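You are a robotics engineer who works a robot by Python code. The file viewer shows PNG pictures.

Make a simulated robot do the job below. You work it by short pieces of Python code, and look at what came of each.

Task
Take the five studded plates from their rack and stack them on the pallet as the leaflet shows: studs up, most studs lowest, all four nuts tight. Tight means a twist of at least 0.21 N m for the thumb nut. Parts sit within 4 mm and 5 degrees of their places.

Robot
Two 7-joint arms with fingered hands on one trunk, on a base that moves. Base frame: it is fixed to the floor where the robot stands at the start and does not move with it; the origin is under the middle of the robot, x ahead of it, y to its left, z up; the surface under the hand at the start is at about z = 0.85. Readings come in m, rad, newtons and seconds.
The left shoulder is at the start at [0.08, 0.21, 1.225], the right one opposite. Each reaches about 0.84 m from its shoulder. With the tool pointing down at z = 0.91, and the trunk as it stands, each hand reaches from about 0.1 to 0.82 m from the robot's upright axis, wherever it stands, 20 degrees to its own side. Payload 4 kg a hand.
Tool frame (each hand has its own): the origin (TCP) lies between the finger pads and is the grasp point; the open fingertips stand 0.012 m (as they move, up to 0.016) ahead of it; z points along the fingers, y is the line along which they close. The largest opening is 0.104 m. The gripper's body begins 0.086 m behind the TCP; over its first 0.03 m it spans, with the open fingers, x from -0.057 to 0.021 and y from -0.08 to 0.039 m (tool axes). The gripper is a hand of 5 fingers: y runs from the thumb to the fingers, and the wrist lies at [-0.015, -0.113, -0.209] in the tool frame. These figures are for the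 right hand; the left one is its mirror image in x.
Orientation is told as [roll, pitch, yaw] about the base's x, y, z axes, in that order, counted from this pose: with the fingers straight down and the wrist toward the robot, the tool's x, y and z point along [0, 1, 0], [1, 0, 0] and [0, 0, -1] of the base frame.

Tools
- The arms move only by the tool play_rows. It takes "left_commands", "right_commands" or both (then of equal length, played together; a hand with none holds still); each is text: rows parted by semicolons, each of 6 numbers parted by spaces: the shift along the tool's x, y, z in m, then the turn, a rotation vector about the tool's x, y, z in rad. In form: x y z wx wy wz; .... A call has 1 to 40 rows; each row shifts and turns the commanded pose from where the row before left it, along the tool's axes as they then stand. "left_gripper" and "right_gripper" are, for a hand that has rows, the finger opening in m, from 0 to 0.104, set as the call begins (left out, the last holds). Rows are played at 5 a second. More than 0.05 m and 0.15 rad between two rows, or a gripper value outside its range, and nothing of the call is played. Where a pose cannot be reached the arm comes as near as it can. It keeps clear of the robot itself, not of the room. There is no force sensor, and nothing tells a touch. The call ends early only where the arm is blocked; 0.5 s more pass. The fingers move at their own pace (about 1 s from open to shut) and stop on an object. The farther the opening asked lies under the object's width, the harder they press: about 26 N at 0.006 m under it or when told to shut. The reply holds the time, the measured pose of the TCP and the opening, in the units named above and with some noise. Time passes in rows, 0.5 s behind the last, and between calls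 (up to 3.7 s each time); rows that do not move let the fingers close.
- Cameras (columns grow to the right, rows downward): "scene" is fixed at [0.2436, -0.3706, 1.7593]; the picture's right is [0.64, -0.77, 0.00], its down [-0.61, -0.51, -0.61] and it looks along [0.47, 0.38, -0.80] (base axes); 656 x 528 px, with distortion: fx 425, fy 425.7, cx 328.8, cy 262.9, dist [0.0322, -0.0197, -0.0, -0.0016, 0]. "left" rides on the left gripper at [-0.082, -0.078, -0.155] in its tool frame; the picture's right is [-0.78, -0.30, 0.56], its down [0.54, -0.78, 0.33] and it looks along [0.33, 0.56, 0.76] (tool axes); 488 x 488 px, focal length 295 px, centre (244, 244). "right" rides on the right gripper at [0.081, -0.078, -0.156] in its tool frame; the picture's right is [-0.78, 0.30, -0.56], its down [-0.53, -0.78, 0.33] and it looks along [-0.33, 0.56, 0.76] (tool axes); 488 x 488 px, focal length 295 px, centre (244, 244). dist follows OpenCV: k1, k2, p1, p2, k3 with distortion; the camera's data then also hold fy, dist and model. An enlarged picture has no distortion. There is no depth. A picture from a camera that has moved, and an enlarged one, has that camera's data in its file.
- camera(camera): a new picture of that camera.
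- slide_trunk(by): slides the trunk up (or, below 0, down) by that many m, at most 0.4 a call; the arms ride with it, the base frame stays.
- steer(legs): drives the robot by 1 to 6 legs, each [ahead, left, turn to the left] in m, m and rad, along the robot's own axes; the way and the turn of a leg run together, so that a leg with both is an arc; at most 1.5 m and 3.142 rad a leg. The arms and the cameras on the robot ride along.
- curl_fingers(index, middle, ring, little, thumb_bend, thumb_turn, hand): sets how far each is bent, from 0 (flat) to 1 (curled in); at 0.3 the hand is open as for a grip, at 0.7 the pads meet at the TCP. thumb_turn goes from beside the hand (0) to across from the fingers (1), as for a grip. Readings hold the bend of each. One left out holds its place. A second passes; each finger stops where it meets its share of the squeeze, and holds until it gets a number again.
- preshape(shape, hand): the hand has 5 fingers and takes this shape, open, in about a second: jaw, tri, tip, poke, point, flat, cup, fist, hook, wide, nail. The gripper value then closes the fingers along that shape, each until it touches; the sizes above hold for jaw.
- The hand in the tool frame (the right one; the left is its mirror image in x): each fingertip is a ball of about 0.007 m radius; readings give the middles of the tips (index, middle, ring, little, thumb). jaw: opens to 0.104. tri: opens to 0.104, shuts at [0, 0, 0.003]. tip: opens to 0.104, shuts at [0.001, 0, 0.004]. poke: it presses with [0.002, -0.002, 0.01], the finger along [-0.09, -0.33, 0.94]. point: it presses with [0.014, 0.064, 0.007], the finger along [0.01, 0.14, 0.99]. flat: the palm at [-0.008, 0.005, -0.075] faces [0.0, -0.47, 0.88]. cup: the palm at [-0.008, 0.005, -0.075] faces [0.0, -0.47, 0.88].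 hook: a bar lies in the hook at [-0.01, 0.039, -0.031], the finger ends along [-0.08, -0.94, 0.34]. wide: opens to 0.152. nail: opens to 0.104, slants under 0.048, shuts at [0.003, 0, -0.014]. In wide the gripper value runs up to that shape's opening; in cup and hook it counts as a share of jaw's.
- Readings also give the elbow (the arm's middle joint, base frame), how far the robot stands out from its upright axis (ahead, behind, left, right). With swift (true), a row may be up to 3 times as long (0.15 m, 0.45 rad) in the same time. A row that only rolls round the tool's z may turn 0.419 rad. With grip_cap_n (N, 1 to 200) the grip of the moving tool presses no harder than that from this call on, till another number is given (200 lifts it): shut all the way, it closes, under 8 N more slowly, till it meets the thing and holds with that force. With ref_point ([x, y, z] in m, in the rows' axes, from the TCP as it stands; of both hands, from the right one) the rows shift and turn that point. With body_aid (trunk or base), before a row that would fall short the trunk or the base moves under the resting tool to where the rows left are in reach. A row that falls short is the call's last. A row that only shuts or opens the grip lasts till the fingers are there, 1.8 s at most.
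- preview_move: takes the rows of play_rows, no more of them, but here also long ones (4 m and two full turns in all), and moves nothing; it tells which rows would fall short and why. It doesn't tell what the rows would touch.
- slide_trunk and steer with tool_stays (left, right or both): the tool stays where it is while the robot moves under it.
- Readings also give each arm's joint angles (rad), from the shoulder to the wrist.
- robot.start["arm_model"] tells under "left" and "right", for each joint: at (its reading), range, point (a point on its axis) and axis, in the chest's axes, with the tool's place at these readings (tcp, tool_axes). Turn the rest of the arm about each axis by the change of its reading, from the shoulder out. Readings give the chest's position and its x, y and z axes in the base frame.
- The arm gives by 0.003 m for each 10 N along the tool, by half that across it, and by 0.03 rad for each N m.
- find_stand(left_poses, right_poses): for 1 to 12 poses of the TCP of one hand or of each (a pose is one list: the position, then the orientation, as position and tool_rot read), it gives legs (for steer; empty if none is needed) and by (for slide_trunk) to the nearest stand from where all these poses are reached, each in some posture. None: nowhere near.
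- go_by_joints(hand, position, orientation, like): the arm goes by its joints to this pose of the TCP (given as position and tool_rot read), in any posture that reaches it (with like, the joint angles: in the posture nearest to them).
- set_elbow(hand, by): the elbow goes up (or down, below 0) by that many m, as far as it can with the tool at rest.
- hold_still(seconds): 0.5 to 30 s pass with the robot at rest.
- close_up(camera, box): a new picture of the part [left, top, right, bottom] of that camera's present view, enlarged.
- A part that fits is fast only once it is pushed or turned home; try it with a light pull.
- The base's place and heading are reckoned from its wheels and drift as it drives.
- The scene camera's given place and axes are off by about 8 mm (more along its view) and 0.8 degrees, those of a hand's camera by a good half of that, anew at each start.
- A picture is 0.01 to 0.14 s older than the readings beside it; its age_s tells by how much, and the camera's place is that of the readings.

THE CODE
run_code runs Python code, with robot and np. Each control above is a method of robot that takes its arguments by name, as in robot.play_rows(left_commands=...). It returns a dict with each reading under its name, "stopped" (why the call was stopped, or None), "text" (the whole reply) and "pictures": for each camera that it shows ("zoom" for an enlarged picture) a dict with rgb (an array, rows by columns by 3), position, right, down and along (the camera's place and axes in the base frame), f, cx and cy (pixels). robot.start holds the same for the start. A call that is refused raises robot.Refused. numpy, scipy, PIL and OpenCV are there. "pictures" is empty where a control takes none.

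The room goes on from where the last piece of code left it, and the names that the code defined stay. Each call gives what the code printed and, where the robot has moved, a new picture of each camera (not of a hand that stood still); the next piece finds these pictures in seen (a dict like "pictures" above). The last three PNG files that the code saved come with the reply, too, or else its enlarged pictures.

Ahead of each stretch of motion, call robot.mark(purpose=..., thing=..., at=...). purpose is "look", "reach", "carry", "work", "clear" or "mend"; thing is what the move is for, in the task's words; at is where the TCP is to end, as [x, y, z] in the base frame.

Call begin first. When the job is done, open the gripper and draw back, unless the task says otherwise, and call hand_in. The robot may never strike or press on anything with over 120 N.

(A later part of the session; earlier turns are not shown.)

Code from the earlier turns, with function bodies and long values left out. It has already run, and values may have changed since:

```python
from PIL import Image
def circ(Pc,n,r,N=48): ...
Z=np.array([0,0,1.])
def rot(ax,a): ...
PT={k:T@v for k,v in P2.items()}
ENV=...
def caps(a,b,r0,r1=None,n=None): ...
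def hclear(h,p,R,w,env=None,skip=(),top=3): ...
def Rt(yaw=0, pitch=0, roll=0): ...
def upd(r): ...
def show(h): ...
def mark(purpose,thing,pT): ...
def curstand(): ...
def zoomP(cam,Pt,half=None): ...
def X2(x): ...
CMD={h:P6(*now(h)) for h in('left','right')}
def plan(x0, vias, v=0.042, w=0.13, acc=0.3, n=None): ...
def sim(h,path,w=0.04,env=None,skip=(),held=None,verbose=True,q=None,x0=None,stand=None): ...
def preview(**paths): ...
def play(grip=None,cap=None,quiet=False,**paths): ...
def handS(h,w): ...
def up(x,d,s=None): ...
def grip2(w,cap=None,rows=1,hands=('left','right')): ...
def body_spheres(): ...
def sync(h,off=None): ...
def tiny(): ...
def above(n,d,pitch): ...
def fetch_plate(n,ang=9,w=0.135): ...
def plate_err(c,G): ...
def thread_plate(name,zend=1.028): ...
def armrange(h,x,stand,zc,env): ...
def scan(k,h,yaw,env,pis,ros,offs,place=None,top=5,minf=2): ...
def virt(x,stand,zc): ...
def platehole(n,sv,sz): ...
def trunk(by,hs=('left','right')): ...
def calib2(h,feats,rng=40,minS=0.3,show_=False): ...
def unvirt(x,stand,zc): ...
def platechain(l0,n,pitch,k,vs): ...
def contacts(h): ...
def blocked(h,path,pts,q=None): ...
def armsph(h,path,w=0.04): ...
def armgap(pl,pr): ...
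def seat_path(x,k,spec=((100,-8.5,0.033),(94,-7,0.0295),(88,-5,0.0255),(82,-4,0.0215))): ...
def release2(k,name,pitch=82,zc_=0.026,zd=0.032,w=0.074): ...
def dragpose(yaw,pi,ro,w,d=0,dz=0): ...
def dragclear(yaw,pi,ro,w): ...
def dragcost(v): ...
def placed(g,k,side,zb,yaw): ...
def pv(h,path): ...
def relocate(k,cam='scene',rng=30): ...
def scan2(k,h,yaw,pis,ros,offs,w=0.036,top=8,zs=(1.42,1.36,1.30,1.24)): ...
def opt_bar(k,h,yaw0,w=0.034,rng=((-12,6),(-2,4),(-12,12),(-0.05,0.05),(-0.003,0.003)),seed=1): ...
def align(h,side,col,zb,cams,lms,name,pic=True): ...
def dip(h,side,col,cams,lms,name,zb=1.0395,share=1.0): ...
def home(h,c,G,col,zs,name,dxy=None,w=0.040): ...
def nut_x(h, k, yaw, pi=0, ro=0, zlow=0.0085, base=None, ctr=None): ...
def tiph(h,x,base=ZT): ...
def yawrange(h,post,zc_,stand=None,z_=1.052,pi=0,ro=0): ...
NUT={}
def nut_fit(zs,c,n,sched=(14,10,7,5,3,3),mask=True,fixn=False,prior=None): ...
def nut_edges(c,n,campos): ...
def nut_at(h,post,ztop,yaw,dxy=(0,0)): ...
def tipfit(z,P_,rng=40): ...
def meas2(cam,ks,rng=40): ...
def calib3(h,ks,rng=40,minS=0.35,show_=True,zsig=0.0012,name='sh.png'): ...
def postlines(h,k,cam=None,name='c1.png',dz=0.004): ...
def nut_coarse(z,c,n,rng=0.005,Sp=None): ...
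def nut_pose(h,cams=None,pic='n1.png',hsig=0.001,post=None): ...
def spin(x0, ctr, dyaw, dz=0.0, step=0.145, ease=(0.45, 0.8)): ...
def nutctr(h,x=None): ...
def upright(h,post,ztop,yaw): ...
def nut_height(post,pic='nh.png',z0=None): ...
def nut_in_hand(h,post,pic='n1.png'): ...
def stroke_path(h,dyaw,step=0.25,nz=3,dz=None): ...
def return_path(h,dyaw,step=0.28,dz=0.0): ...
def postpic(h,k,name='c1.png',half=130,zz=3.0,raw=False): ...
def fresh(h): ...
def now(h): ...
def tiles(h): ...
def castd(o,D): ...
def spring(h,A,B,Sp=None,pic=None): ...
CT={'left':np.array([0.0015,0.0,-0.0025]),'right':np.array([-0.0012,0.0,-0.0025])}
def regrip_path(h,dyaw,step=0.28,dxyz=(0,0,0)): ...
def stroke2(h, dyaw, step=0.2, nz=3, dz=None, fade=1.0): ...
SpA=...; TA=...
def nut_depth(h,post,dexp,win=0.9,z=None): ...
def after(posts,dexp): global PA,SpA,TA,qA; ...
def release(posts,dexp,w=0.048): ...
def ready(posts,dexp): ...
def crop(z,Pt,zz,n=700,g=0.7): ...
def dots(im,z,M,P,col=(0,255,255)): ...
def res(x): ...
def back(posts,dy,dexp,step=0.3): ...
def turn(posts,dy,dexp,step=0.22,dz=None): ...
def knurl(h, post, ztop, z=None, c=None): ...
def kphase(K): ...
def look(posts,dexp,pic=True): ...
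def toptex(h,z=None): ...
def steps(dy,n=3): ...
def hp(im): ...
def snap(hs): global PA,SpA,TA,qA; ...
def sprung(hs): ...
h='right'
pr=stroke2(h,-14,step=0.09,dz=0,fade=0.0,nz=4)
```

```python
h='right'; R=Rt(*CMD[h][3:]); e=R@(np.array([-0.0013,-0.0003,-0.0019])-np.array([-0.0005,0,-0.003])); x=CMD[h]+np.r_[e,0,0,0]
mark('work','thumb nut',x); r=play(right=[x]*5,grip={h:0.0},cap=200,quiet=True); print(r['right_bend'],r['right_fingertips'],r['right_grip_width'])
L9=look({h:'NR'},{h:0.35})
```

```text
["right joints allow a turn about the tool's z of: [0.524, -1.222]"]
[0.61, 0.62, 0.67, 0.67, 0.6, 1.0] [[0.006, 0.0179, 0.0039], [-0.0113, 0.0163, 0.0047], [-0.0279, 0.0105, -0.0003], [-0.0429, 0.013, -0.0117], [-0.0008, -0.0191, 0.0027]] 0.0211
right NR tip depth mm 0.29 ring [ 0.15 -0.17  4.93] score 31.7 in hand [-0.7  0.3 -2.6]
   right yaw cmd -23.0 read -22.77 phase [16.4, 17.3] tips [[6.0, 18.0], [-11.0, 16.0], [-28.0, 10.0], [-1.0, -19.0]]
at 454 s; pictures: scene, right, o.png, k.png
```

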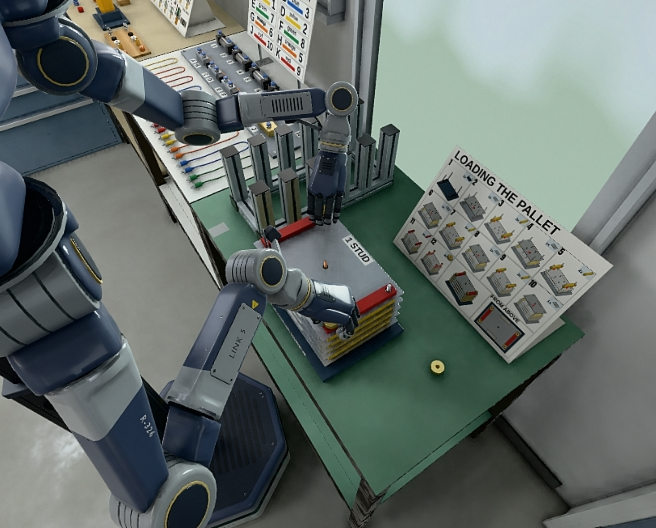

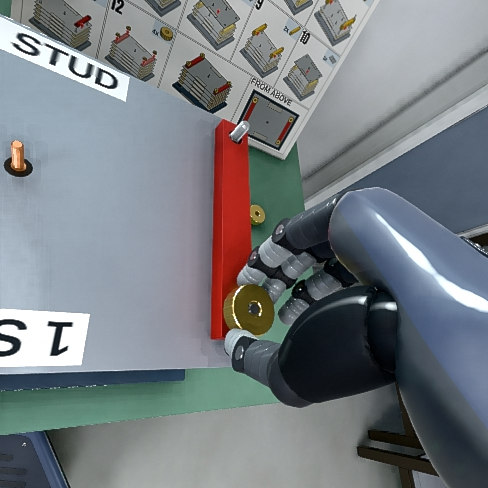

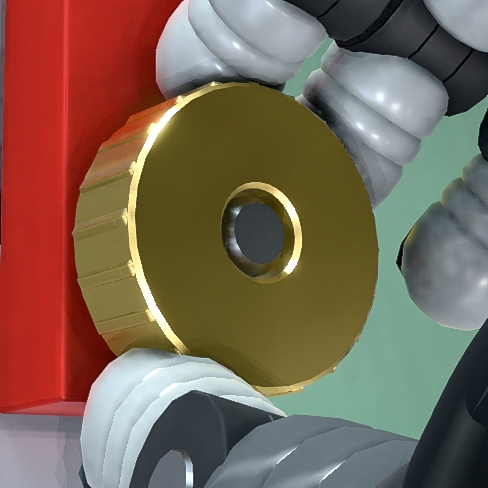

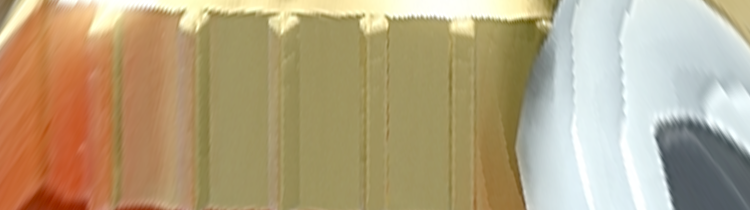

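```python
def twist(h,d,sx=-0.0015,f=(0.12,0.36,0.62,0.86,1.0),cin=None):
    x=CMD[h].copy(); ctr=(x[:3]+Rt(*x[3:])@(CT[h] if cin is None else cin))[:2]
    return [np.r_[ctr+(rot(Z,np.radians(d*s))@np.r_[x[:2]-ctr,0])[:2]+Rt(x[3]+d*s)[:2,0]*sx*s,x[2],x[3]+d*s,0,0] for s in f]
pr=twist('right',-27,cin=np.array([-0.0007,0.0003,0])); mark('work','thumb nut',pr[-1]); r=play(right=pr); print(r['right_bend'],r['right_fingertips'])
L10=look({h:'NR'},{h:0.35}); snap(['right'])
```

```text
["right joints allow a turn about the tool's z of: [0.524, -1.571]"]
right t 455.8 [0.56   0.0405 1.0431] [-49.79  -0.17   0.17] w 0.0155 q [1.07, 0.16, -1.76, 1.88, -0.48, -1.66, 1.23] elbow [ 0.22 -0.02  1.15]
   err mm [4.5 2.8 4.6] deg [-0.02 -0.24  0.21]
[0.63, 0.63, 0.68, 0.68, 0.62, 1.0] [[0.0093, 0.0159, 0.0041], [-0.0118, 0.0159, 0.0045], [-0.0276, 0.0101, 0.0005], [-0.0428, 0.0116, -0.0124], [-0.0016, -0.0185, 0.0033]]
right NR tip depth mm 0.23 ring [ 0.14 -0.12  4.94] score 28.3 in hand [-2.1  0.6 -2. ]
   right yaw cmd -50.0 read -49.68 phase [16.2, 15.9] tips [[9.0, 16.0], [-12.0, 16.0], [-28.0, 10.0], [-2.0, -18.0]]
at 456 s; pictures: scene, right, o.png, k.png
```

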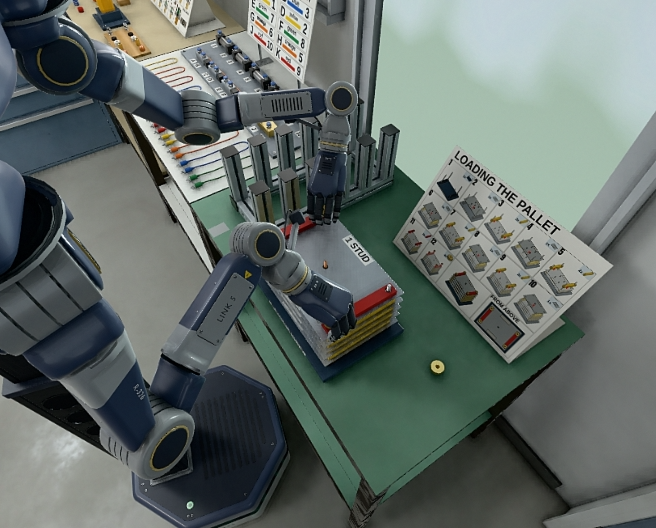

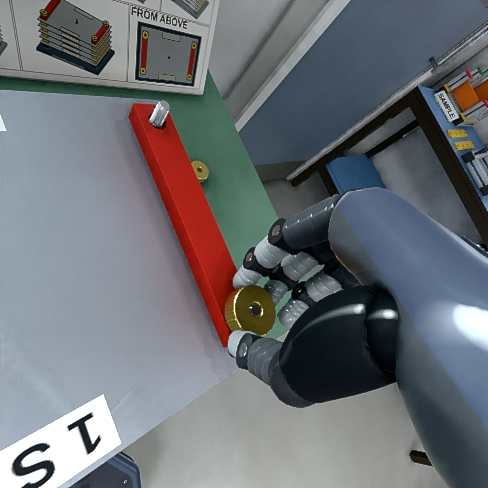

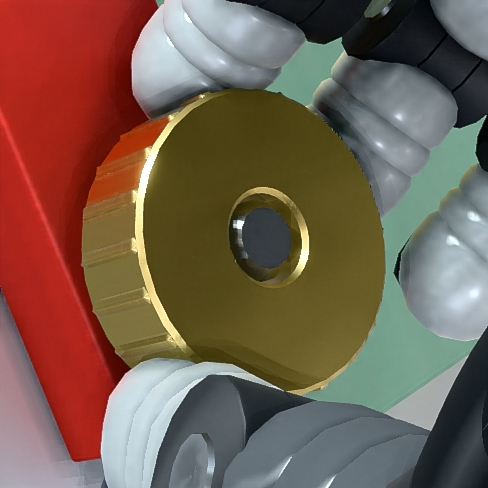

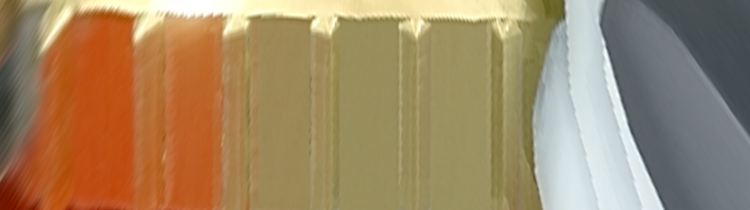

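```python
for k in('FR','NL'):
    try: relocate(k)
    except Exception as e: print(k,e)
ims=[]
for k in('FR','NL'):
    z=zoomP('scene',PT[k]-[0,0,0.01]); im,M=crop(z,PT[k]-[0,0,0.01],6,500); dots(im,z,M,circ(PT[k],Z,0.0029,24)); ims.append(im)
z=zoomP('scene',np.r_[0.52,0.01,0.86]); im,M=crop(z,np.r_[0.52,0.01,0.86],2,500); B=ENV['pallet']
for s in np.linspace(0,0.04,9): dots(im,z,M,np.array([B[0]+B[2]*[-1,-1,1]+[s,0,0],B[0]+B[2]*[-1,-1,1]+[0,s,0]]))
ims.append(im); Image.fromarray(np.hstack(ims)).save('o.png')
```

```text
FR [ 0.1 -0.1  0. ] 0.66
NL [10.9  5.6  0. ] 0.4
at 456 s; pictures: o.png
```

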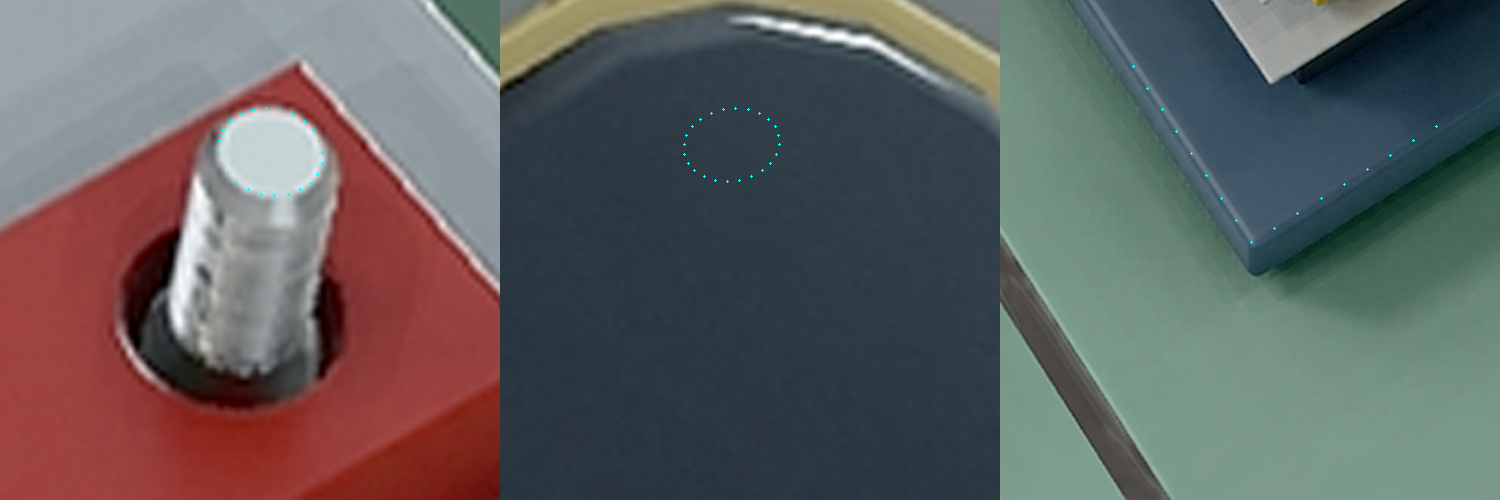

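```python
h='right'; z_before=L10[h][2][2]; p0=now(h)[0].copy()
pr=twist(h,4,sx=0.001,f=(0.5,1.0),cin=np.array([-0.0007,0.0003,0])); pr+=[up(pr[-1],d) for d in(0.002,0.005,0.007)]
mark('work','thumb nut',pr[-1]); r=play(right=pr); print(r['right_bend'],r['right_fingertips'])
L11=look({h:'NR'},{h:0.35}); print('hand rose (reading)',((now(h)[0]-p0)*1000).round(1),'in hand z change',round((L11[h][2][2]-z_before)*1000,1)); snap(['right'])
```

```text
["right joints allow a turn about the tool's z of: [0.0, -1.571]"]
right t 457.2 [0.5607 0.0406 1.045 ] [-45.49  -0.17  -0.06] w 0.016 q [1.11, 0.22, -1.83, 1.91, -0.41, -1.64, 1.21] elbow [ 0.22 -0.04  1.16]
   err mm [ 4.5  2.2 -0.5] deg [-0.16 -0.08  0.51]
[0.62, 0.63, 0.68, 0.68, 0.6, 1.0] [[0.0062, 0.0166, 0.0034], [-0.0115, 0.0162, 0.0052], [-0.0276, 0.0101, 0.0005], [-0.0428, 0.0116, -0.0124], [0.0034, -0.0187, 0.003]]
right NR tip depth mm 0.27 ring [ 0.2  -0.17  4.9 ] score 28.2 in hand [-1.7 -0.1 -1.2]
   right yaw cmd -46.0 read -45.4 phase [13.8, 17.8] tips [[6.0, 17.0], [-12.0, 16.0], [-28.0, 10.0], [3.0, -19.0]]
hand rose (reading) [1.9 1.6 2. ] in hand z change 0.4
at 457 s; pictures: scene, right, o.png, k.png
```

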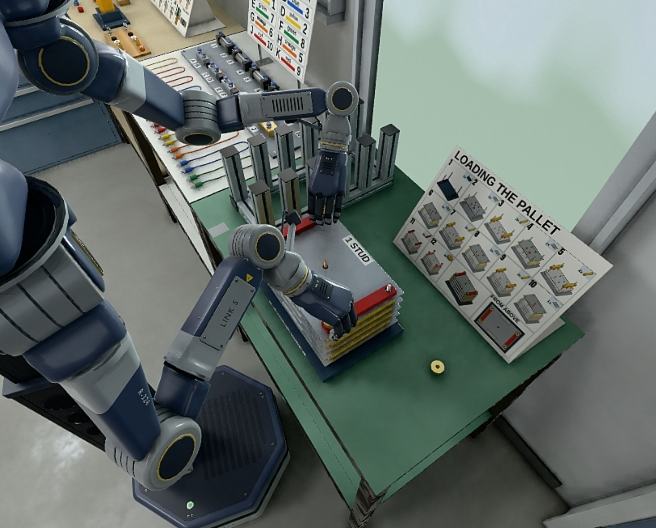

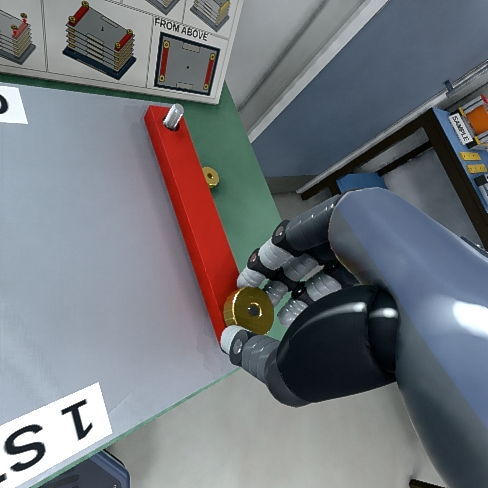

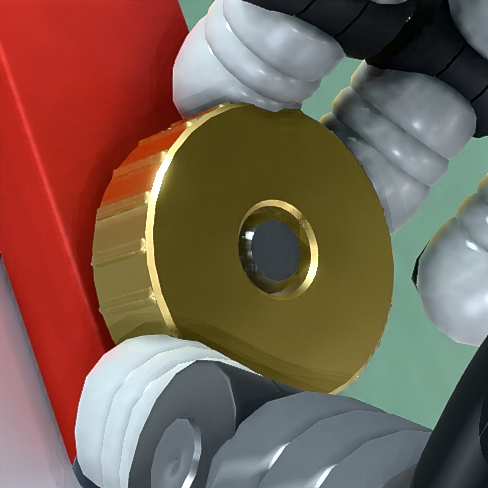

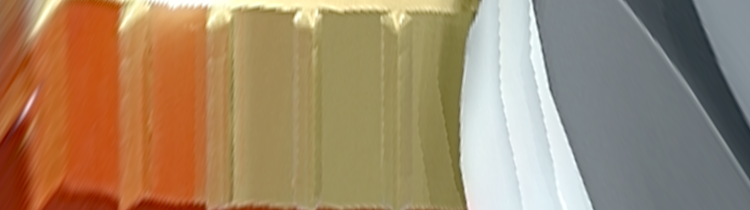

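```python
h='right'; p1=now(h)[0].copy()
pr=[up(CMD[h],d) for d in(0.002,0.004)]
mark('work','thumb nut',pr[-1]); r=play(right=pr); print(r['right_bend'],r['right_fingertips'])
spring(h,TA[h],tiles(h),np.vstack([SpA,body_spheres()]))
L12=look({h:'NR'},{h:0.35}); print('hand rose (reading)',((now(h)[0]-p1)*1000).round(1)); snap(['right']); relocate('FR')
```

```text
["right joints allow a turn about the tool's z of: [0.0, -4.712]"]
right t 458.1 [0.5616 0.0422 1.0488] [-45.66  -0.06   0.06] w 0.015 q [1.1, 0.21, -1.82, 1.92, -0.42, -1.65, 1.2] elbow [ 0.22 -0.03  1.15]
   err mm [ 5.4  3.8 -0.7] deg [-0.   -0.08  0.34]
[0.62, 0.62, 0.68, 0.68, 0.61, 1.0] [[0.0062, 0.0166, 0.0034], [-0.0115, 0.0162, 0.0052], [-0.0276, 0.0101, 0.0005], [-0.0428, 0.0116, -0.0124], [0.0019, -0.0186, 0.0027]]
right moved mm [0.09 0.18 3.64] turned deg [-0.059 -0.169 -0.157] n 116 med res 0.12 -> twist N m 0.091
right NR tip depth mm 0.37 ring [0.18 0.2  4.86] score 31.6 in hand [-1.3 -1.   1. ]
   right yaw cmd -46.0 read -45.53 phase [13.1, 15.6] tips [[6.0, 17.0], [-12.0, 16.0], [-28.0, 10.0], [2.0, -19.0]]
hand rose (reading) [-0.4 -1.6  2.7]
FR [ 0.  -0.1  0. ] 0.62
at 458 s; pictures: scene, right, o.png, k.png
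```

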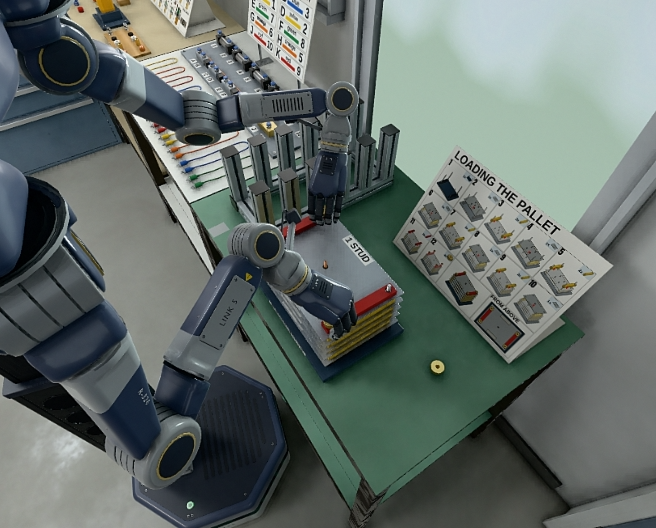

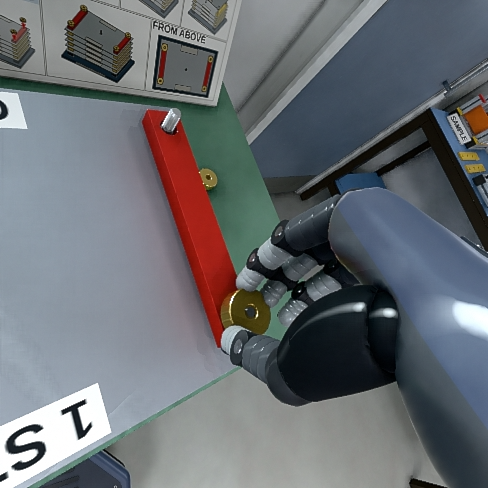

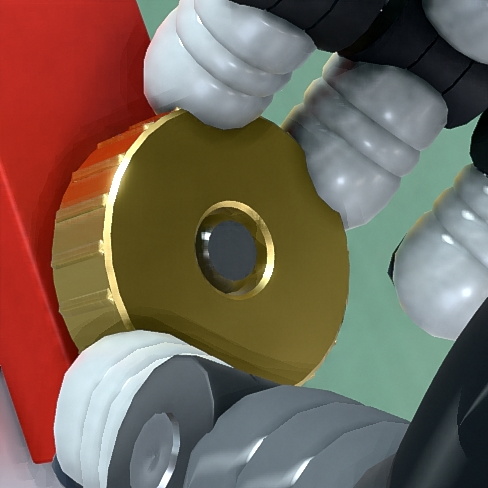

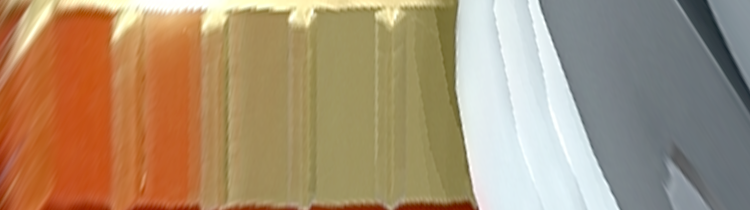

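```python
h='right'; mark('work','thumb nut',CMD[h]); grip2(0.048,hands=(h,)); sprung([h]); NUT[h]=(np.array([-0.0015,0,0.007]),NUT[h][1]); L13=look({h:'NR'},{h:0.35})
```

```text
right t 459.4 [0.5582 0.0394 1.0547] [-45.78  -0.34   0.11] w 0.0461 q [1.08, 0.2, -1.79, 1.93, -0.43, -1.66, 1.19] elbow [ 0.22 -0.03  1.15]
   tips [[0.0058, 0.0315, 0.0042], [-0.0116, 0.0309, 0.0046], [-0.0278, 0.0315, 0.0002], [-0.0427, 0.0335, -0.0124], [-0.0003, -0.0319, 0.003]]
right reading moved [-1.3 -1.1  4.6] [-0.1  -0.1  -0.26]
right moved mm [-1.   -0.94  5.52] turned deg [-0.117 -0.125 -0.189] n 115 med res 0.15 -> twist N m 0.11
right NR tip depth mm 0.57 ring [0.26 0.15 4.81] score 33.6 in hand [-0.4 -0.4  7.3]
   right yaw cmd -46.0 read -45.78 phase [15.8, 16.0] tips [[6.0, 32.0], [-12.0, 31.0], [-28.0, 32.0], [-0.0, -32.0]]
at 459 s; pictures: scene, right, o.png, k.png
```

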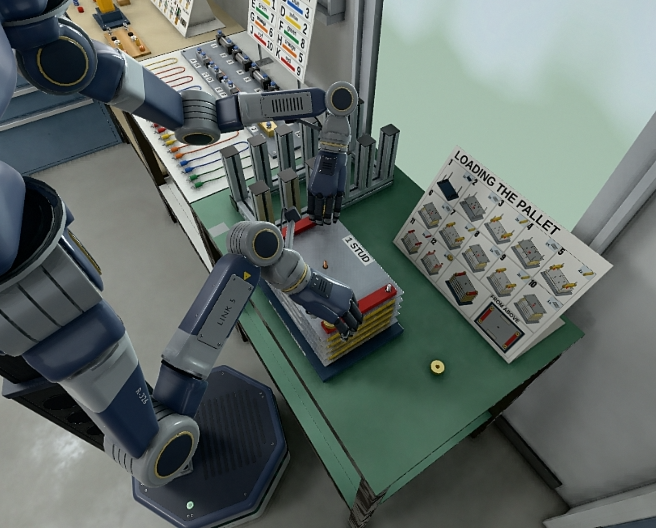

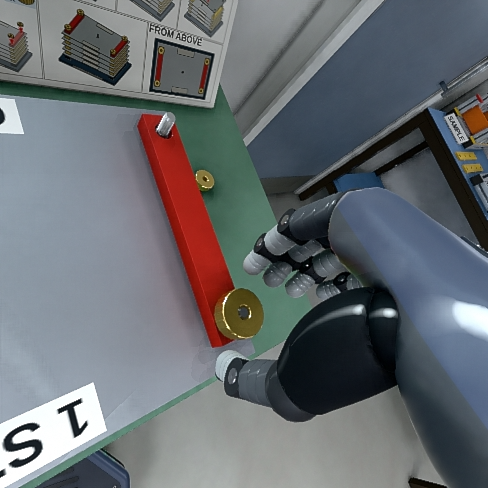

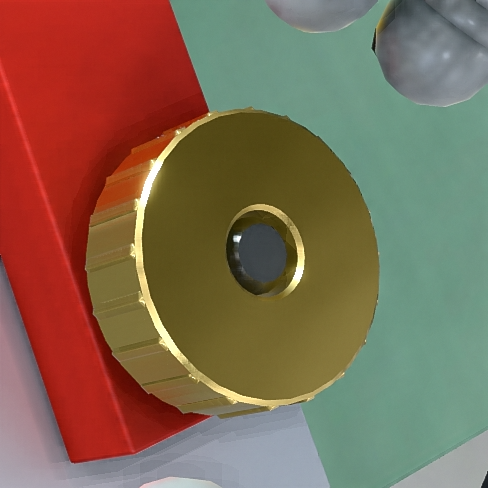

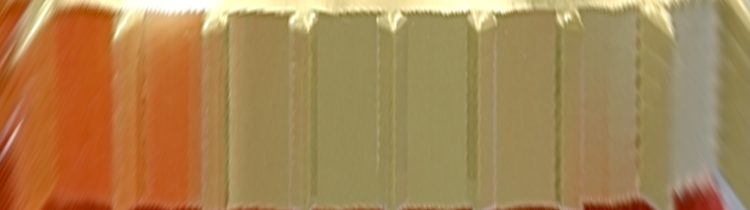

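```python
h='right'; mark('work','thumb nut',CMD[h]); r=upd(robot.preshape(shape='tri',hand=h)); print(r['right_bend'],r['right_fingertips'],r['right_grip_width'])
```

```text
[0.31, 0.3, 0.94, 0.93, 0.33, 0.98] [[0.0093, 0.0565, 0.003], [-0.0089, 0.0582, 0.0051], [-0.0252, -0.0064, -0.0532], [-0.0368, -0.0083, -0.0565], [-0.0004, -0.0595, 0.0018]] 0.0983
at 460 s; pictures: scene, right
```

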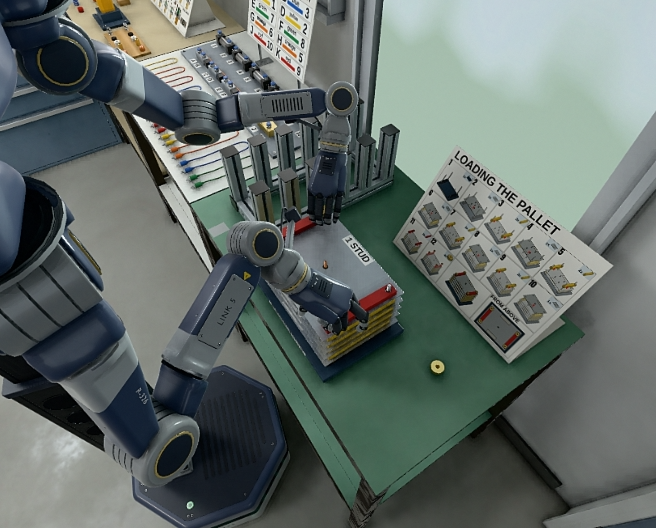

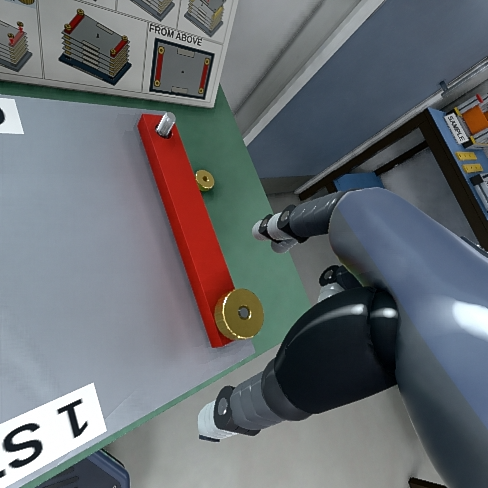

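```python
h='right'; CT[h]=np.array([0.0003,0,-0.003]); NUT[h]=(np.array([-0.0006,-0.0003,0.0073]),NUT[h][1])
x=CMD[h].copy(); c=x[:3]+Rt(*x[3:])@NUT[h][0]; x1=np.r_[c-Rt(-25)@CT[h],-25,0,0]
pr=plan(x,[np.r_[x1,0.5]]); mark('reach','thumb nut',x1); r=play(right=pr,grip={h:0.044},quiet=True); print(r['right_bend'],r['right_fingertips'])
NUT[h]=(CT[h].copy(),NUT[h][1]); L14=look({h:'NR'},{h:0.35}); ih=L14[h][2]
if np.linalg.norm(ih-CT[h])<0.003:
    x=CMD[h]+np.r_[Rt(*CMD[h][3:])@(ih-CT[h])*0.8,0,0,0]; mark('work','thumb nut',x); r=play(right=[x]*5,grip={h:0.0},cap=200,quiet=True); print(r['right_bend'],r['right_fingertips'])
    L15=look({h:'NR'},{h:0.35})
```

```text
["right joints allow a turn about the tool's z of: [1.745, -1.222]"]
[0.54, 0.53, 0.95, 0.96, 0.53, 1.0] [[0.008, 0.0294, 0.0037], [-0.0083, 0.0288, 0.0042], [-0.0257, -0.0075, -0.0551], [-0.0375, -0.0085, -0.0624], [0.0004, -0.0297, 0.0031]]
right NR tip depth mm 0.39 ring [ 0.2  -0.02  4.9 ] score 53.9 in hand [ 0.3  0.1 -3. ]
   right yaw cmd -25.0 read -24.95 phase [15.7, 15.9] tips [[8.0, 29.0], [-8.0, 29.0], [-26.0, -8.0], [0.0, -30.0]]
["right joints allow a turn about the tool's z of: [1.745, -1.222]"]
[0.62, 0.62, 1.0, 1.0, 0.6, 1.0] [[0.0078, 0.0176, 0.0041], [-0.0077, 0.0172, 0.0041], [-0.0251, -0.0064, -0.0643], [-0.0365, -0.0064, -0.0697], [0.0008, -0.0192, 0.0024]]
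right NR tip depth mm 0.39 ring [ 0.16 -0.02  4.9 ] score 56.0 in hand [ 0.7 -0.  -2.9]
   right yaw cmd -25.0 read -24.93 phase [14.8, 16.5] tips [[8.0, 18.0], [-8.0, 17.0], [-25.0, -6.0], [1.0, -19.0]]
at 465 s; pictures: scene, right, o.png, k.png
```

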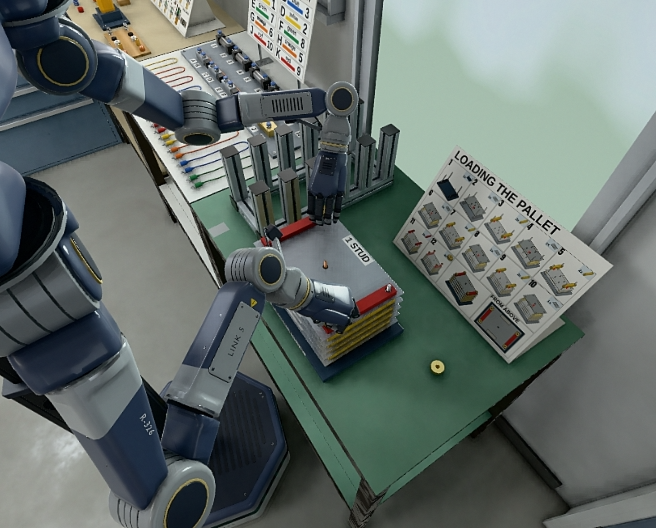

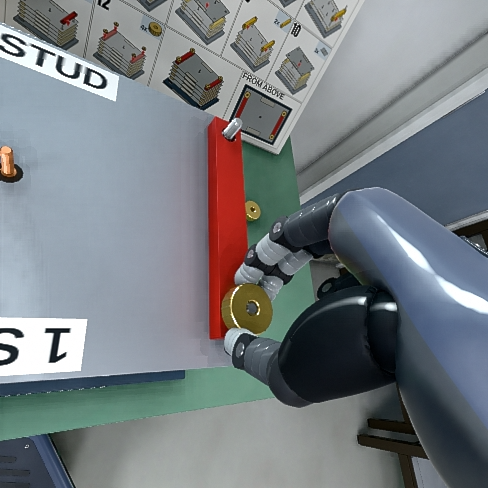

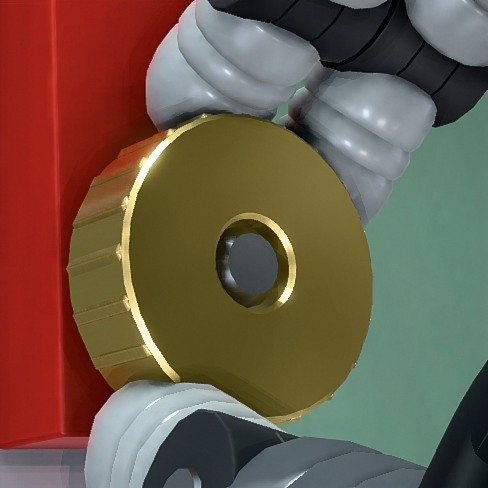

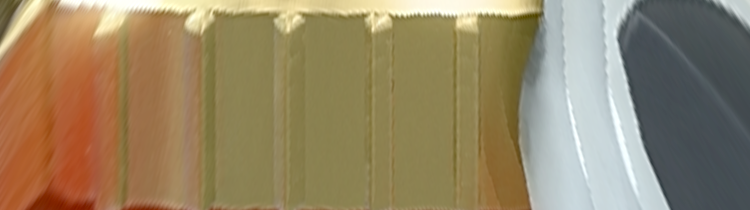

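```python
h='right'
pr=twist(h,-14,sx=0,f=(0.25,0.7,1.0)); mark('work','thumb nut',pr[-1]); r=play(right=pr,quiet=True); L16=look({h:'NR'},{h:0.35})
ih=L16[h][2]
if abs(ih[0]-CT[h][0])<0.004:
    pr=twist(h,-14,sx=float(np.clip(ih[0]-CT[h][0],-0.002,0.002)),f=(0.25,0.7,1.0)); r=play(right=pr,quiet=True); L17=look({h:'NR'},{h:0.35})
    Image.fromarray(np.vstack([L[h][0][1] for L in(L15,L16,L17)])).save('k.png'); print([round(L[h][0][0][0],1) for L in(L15,L16,L17)])
snap([h])
```

```text
["right joints allow a turn about the tool's z of: [0.175, -1.396]"]
right NR tip depth mm 0.33 ring [0.23 0.05 4.88] score 60.0 in hand [ 0.2 -0.3 -3.1]
   right yaw cmd -39.0 read -38.81 phase [15.2, 15.5] tips [[10.0, 16.0], [-8.0, 17.0], [-25.0, -4.0], [-4.0, -19.0]]
["right joints allow a turn about the tool's z of: [0.0, 0.0]"]
right NR tip depth mm 0.29 ring [0.1  0.   4.89] score 60.0 in hand [-1.1  0.3 -2.4]
   right yaw cmd -53.0 read -52.21 phase [15.2, 15.4] tips [[10.0, 16.0], [-10.0, 16.0], [-25.0, -4.0], [0.0, -19.0]]
[np.float64(30.5), np.float64(16.4), np.float64(2.9)]
at 467 s; pictures: scene, right, o.png, k.png
```

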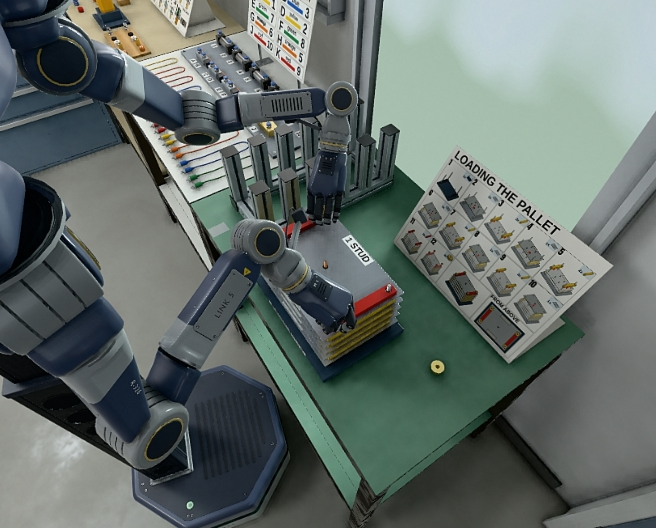

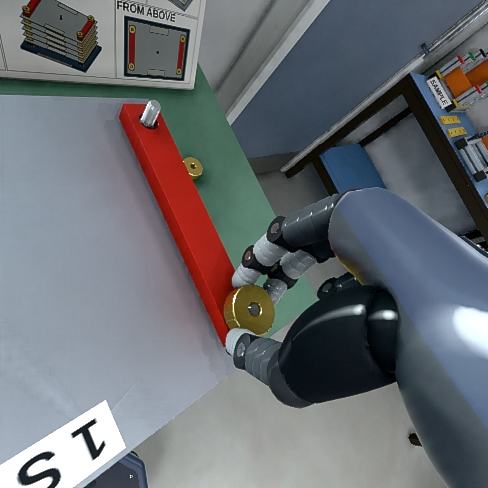

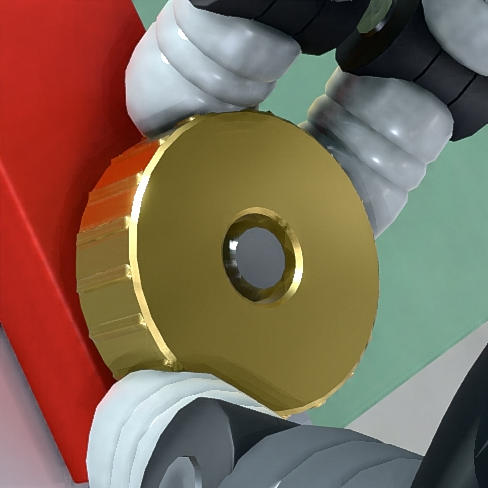

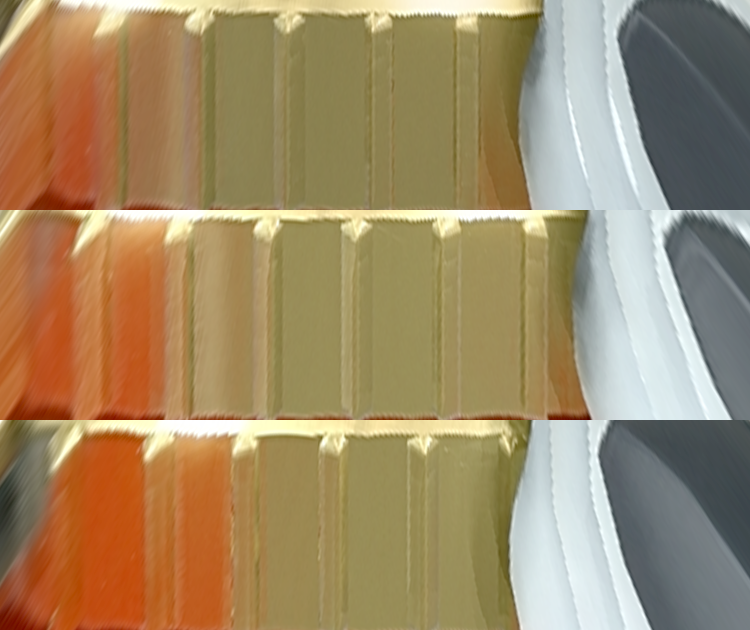

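```python
h='right'; mark('clear','thumb nut',CMD[h]); grip2(0.046,hands=(h,)); sprung([h]); L18=look({h:'NR'},{h:0.35})
```

```text
right t 469.3 [0.5577 0.0402 1.0442] [-52.88  -0.17   0.29] w 0.0461 q [1.01, 0.1, -1.68, 1.87, -0.53, -1.67, 1.24] elbow [ 0.22 -0.    1.15]
   tips [[0.0087, 0.0303, 0.0036], [-0.0097, 0.0308, 0.0046], [-0.0255, -0.0067, -0.0561], [-0.037, -0.0081, -0.0621], [-0.0006, -0.031, 0.0032]]
right reading moved [-1.2 -1.3 -1.3] [-0.11 -0.09 -0.57]
right moved mm [-1.4  -1.06 -0.12] turned deg [-0.035 -0.061 -0.653] n 115 med res 0.07 -> twist N m 0.38
right NR tip depth mm 0.53 ring [0.28 0.05 4.76] score 59.9 in hand [ 0.9  0.  -3. ]
   right yaw cmd -53.0 read -52.78 phase [15.3, 15.9] tips [[9.0, 30.0], [-10.0, 31.0], [-26.0, -7.0], [-1.0, -31.0]]
at 469 s; pictures: scene, right, o.png, k.png
```

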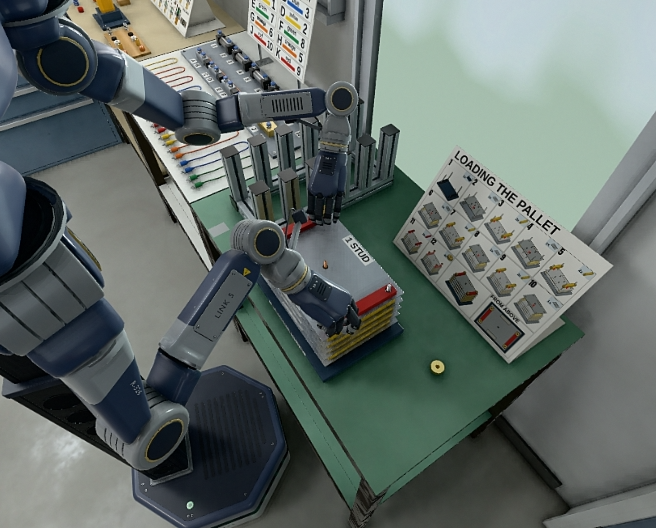

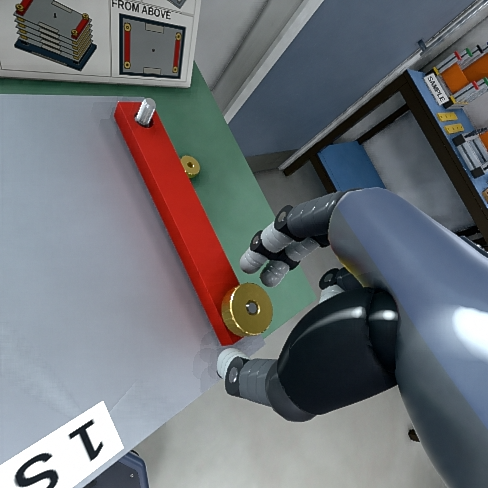

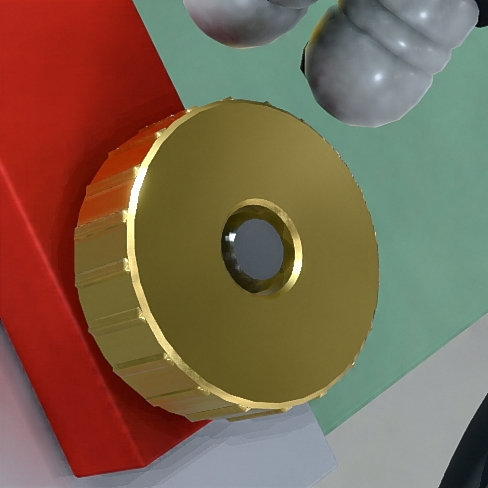

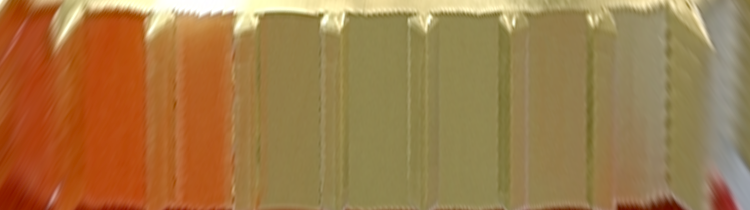

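```python
SHAPE={'left':'tri','right':'tri'}
handS_jaw=handS
def handS(h,w):
    S,lab=handS_jaw('right',w)
    if SHAPE[h]=='tri':
        k=np.array([l not in('ring','little') for l in lab]); S=S[k]; lab=[l for l,q in zip(lab,k) if q]
        for i,l in enumerate(lab):
            if l in('index','middle'): S[i,0]+=0.0027*np.clip((S[i,2]+0.082)/0.086,0,1)
        for nm,xm,t in(('ring',-0.026,(-0.0255,-0.007,-0.055)),('little',-0.044,(-0.037,-0.008,-0.061))):
            m=np.array([xm,0.029,-0.082]); a=np.array([xm,0.022,-0.038 if nm=='ring' else -0.046]); b=np.array([t[0],-0.002,-0.034 if nm=='ring' else -0.043])
            for x in(caps(m,a,0.0105,0.011),caps(a,b,0.011,0.011),caps(b,np.array(t),0.009,0.008)): S=np.vstack([S,x]); lab+=[nm]*len(x)
    if h=='left': S[:,0]*=-1
    return S,lab
for k in('FL','NR'): ENV['nut'+k]=(np.r_[PT[k][:2],1.039],np.eye(3),np.array([0.0151,0.0151,0.0078]))
for k in('N1','N4'):
    try: relocate(k)
    except Exception as e: print(k,e)
CT={'left':np.array([-0.0003,0,-0.003]),'right':np.array([0.0003,0,-0.003])}
def pickx(h,k,yaw,zin=-0.002): return np.r_[PT[k]-Rt(yaw)@np.r_[CT[h][:2],zin],yaw,0,0]
for yaw in range(-75,46,15):
    x=pickx('left','N1',yaw); print(yaw,hclear('left',*X2(x),0.046,skip=('N1','table','table2'),top=3))
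print(pickx('left','N1',0), nut_x('left','N1',0,0,0,zlow=0.0103))
yawrange('left','NL',1.447,z_=1.046); yawrange('right','FR',1.447,z_=1.046); show('left'); show('right'); print(curstand())
```

```text
N1 [ -0.5 -16.2   0. ] 0.23
N4 [0. 0. 0.] 0.75
-75 [(0.0121, 'upR0', 'palm'), (0.0154, 'pallet', 'middle'), (0.0179, 'pl0', 'middle')]
-60 [(0.0113, 'upR0', 'palm'), (0.0173, 'pallet', 'index'), (0.0204, 'railR', 'little')]
-45 [(0.0062, 'upR0', 'palm'), (0.0158, 'railR', 'little'), (0.0197, 'railF', 'little')]
-30 [(0.0048, 'upR0', 'little'), (0.0153, 'railR', 'little'), (0.0167, 'railF', 'little')]
-15 [(0.0115, 'upR0', 'little'), (0.0214, 'railF', 'little'), (0.0214, 'railR', 'little')]
0 [(0.0156, 'upR0', 'middle'), (0.0157, 'railR', 'middle'), (0.0215, 'railF', 'middle')]
15 [(0.0094, 'upR0', 'middle'), (0.0096, 'railR', 'middle'), (0.0135, 'railF', 'middle')]
30 [(0.0089, 'pl4', 'cam'), (0.0133, 'railR', 'middle'), (0.0137, 'railF', 'middle')]
45 [(-0.0113, 'pl4', 'cam'), (-0.0003, 'barL', 'cam'), (0.0032, 'sp3L', 'cam')]
[0.5305 0.3841 0.8631 0.     0.     0.    ] [0.5305 0.3825 0.8637 0.     0.     0.    ]
left NL -210:0.47 -195:0.48 -180:0.58 -165:0.59 -150:0.64 -135:0.73 -120:0.72 -105:0.59 -90:0.49 -75:0.55 -60:0.48 -45:0.43 -30:0.41 -15:0.41 0:0.45 15:0.51 30:0.56 45:0.53 60:0.37 75:0.38 90:0.40 105:0.49 120:0.48 135:0.49 150:0.47 165:0.48 180:0.58 195:0.59 210:0.64 225:0.73 240:0.72
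right FR -210:- -195:- -180:- -165:- -150:0.00 -135:0.33 -120:0.50 -105:0.66 -90:0.80 -75:0.73 -60:0.70 -45:0.76 -30:0.77 -15:0.84 0:0.94 15:1.06 30:1.10 45:1.05 60:0.99 75:0.91 90:0.78 105:0.58 120:0.35 135:0.04 150:- 165:- 180:- 195:- 210:0.00 225:0.33 240:0.50
left t 469.3 [0.6969 0.2919 1.0459] [-137.85    0.29   -0.29] w 0.0481 q [0.49, 0.78, -0.85, 1.06, 1.18, -1.82, -1.82] elbow [0.53 0.5  1.22]
right t 469.3 [0.5586 0.0392 1.0437] [-52.78  -0.16   0.29] w 0.0461 q [1.01, 0.1, -1.68, 1.87, -0.53, -1.67, 1.24] elbow [ 0.22 -0.    1.15]
((np.float64(0.20586145310351592), np.float64(0.2584168858695453), np.float64(-14.780198995735555)), 1.4462)
at 469 s; pictures: 1758_zoom.png, 1759_zoom.png
```

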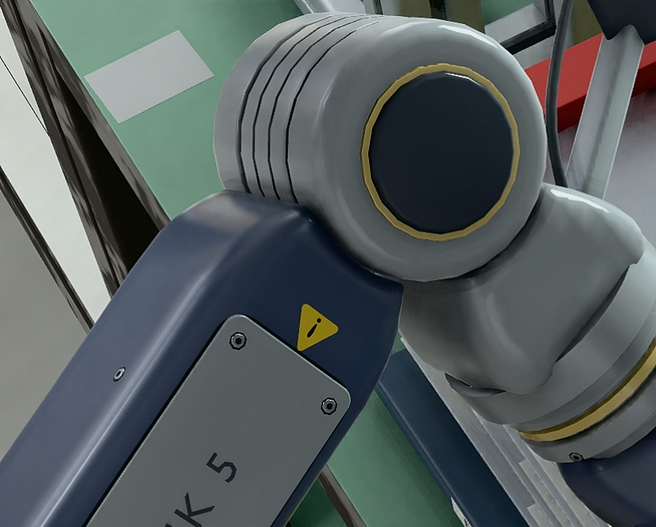

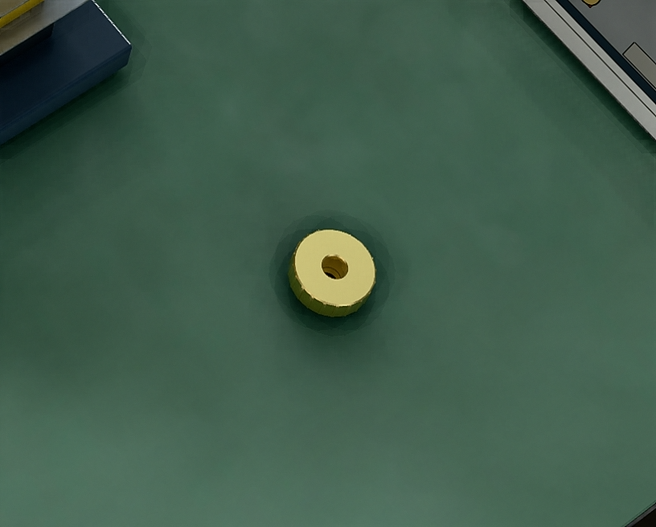

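```python
for h in('left','right'): fresh(h)
nut_in_hand('left','FL',pic=None); nut_in_hand('right','NR',pic=None)
for h in('left','right'): print(h,CMD[h].round(4),sync(h).round(4))
GL=pickx('left','N1',-3); GR=pickx('right','N4',5)
xl=CMD['left']; xr=CMD['right']
pl=plan(xl,[np.r_[xl[:2],1.075,xl[3]+5,0,0],[0.61,0.335,1.105,-75,0,0],[0.518,0.378,1.05,-12,0,0],[0.517,0.382,0.95,-3,0,0],up(GL,0.026,0.6)],w=0.14)
pr=plan(xr,[np.r_[xr[:2],1.072,xr[3]+3,0,0],[0.63,-0.06,1.09,-15,0,0],[0.738,-0.115,1.02,8,0,0],up(GR,0.026,0.6)],n=len(pl)-3)
sim('left',pl,w=0.046,skip=('nutFL','barL','postFL')); sim('right',pr,w=0.046,skip=('nutNR','barR','postNR')); sim('left',pl[3:],w=0.046,x0=pl[3]); sim('right',pr[3:],w=0.046,x0=pr[3]); print(armgap(pl,pr)); preview(left=pl,right=pr); tiny()
```

```text
left nut in hand [ 2.8 -2.1 -1.2] free fit dz -0.7 off [-0.5 -0.3  0.3] [91]
right nut in hand [ 0.8  0.1 -2.8] free fit dz 0.4 off [ 0.9  1.8 -0.2] [89]
left [   0.6943    0.2937    1.0441 -138.        0.        0.    ] [   0.697     0.2924    1.0449 -137.7868    0.3715   -0.2535]
right [  0.5552   0.038    1.0392 -53.       0.       0.    ] [  0.5596   0.041    1.0435 -52.7762  -0.159    0.2912]
left 24 rows; ikerr 0.0002 margins [0.75, 0.17, 1.72, 0.2, 1.67, 0.16, 1.19] 
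  q [1.09, -0.76, -0.32, 1.73, 0.38, -0.52, -0.99] elbow [0.18 0.28 1.24] 
   [(0.0175, 'N1', 'index', 24), (0.0177, 'upR0', 'middle', 24), (0.0207, 'pl4', 'middle', 1), (0.0233, 'sp3L', 'index', 1)]
right 21 rows; ikerr 0.0002 margins [0.8, 1.24, 1.05, 0.57, 1.84, 0.26, 1.79] 
  q [0.48, 0.74, -1.14, 0.61, 1.02, -0.49, -0.4] elbow [ 0.36 -0.11  1.22] 
   [(0.0173, 'N4', 'index', 21), (0.0181, 'pl4', 'index', 1), (0.021, 'sp3R', 'index', 1), (0.0282, 'table', 'middle', 21)]
left 21 rows; ikerr 0.0002 margins [0.75, 0.17, 1.78, 0.2, 1.7, 0.19, 1.51] 
  q [1.1, -0.76, -0.32, 1.73, 0.38, -0.52, -1.0] elbow [0.18 0.28 1.24] 
   [(0.0175, 'N1', 'index', 21), (0.0177, 'upR0', 'middle', 21), (0.0235, 'railR', 'middle', 21), (0.0282, 'table', 'middle', 21)]
right 18 rows; ikerr 0.0002 margins [0.79, 1.32, 1.04, 0.57, 1.84, 0.33, 1.99] 
  q [0.48, 0.74, -1.15, 0.61, 1.03, -0.49, -0.4] elbow [ 0.36 -0.11  1.22] 
   [(0.0173, 'N4', 'index', 18), (0.0232, 'nutNR', 'thumb', 1), (0.0261, 'postNR', 'thumb', 1), (0.0282, 'table', 'middle', 18)]
[0.14, 0.14, 0.144, 0.151, 0.163, 0.18, 0.2, 0.224, 0.247, 0.27, 0.295, 0.311, 0.298, 0.279, 0.254, 0.226, 0.198, 0.174, 0.171, 0.18, 0.193, 0.207, 0.216, 0.22]
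preview: every row is in reach
at 469 s; pictures: scene, none.png
```

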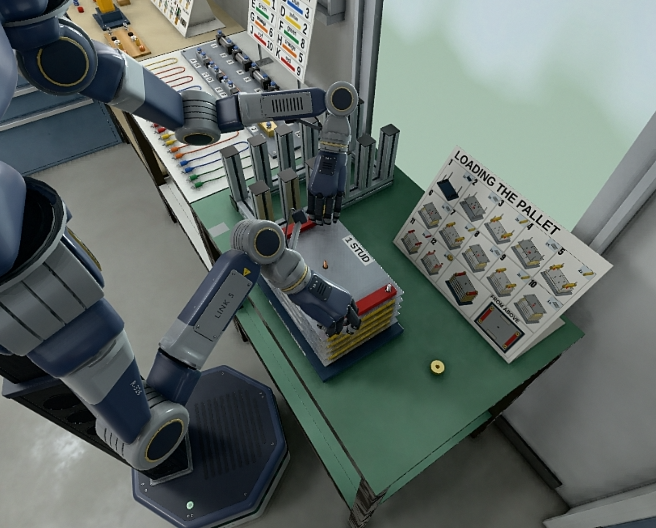

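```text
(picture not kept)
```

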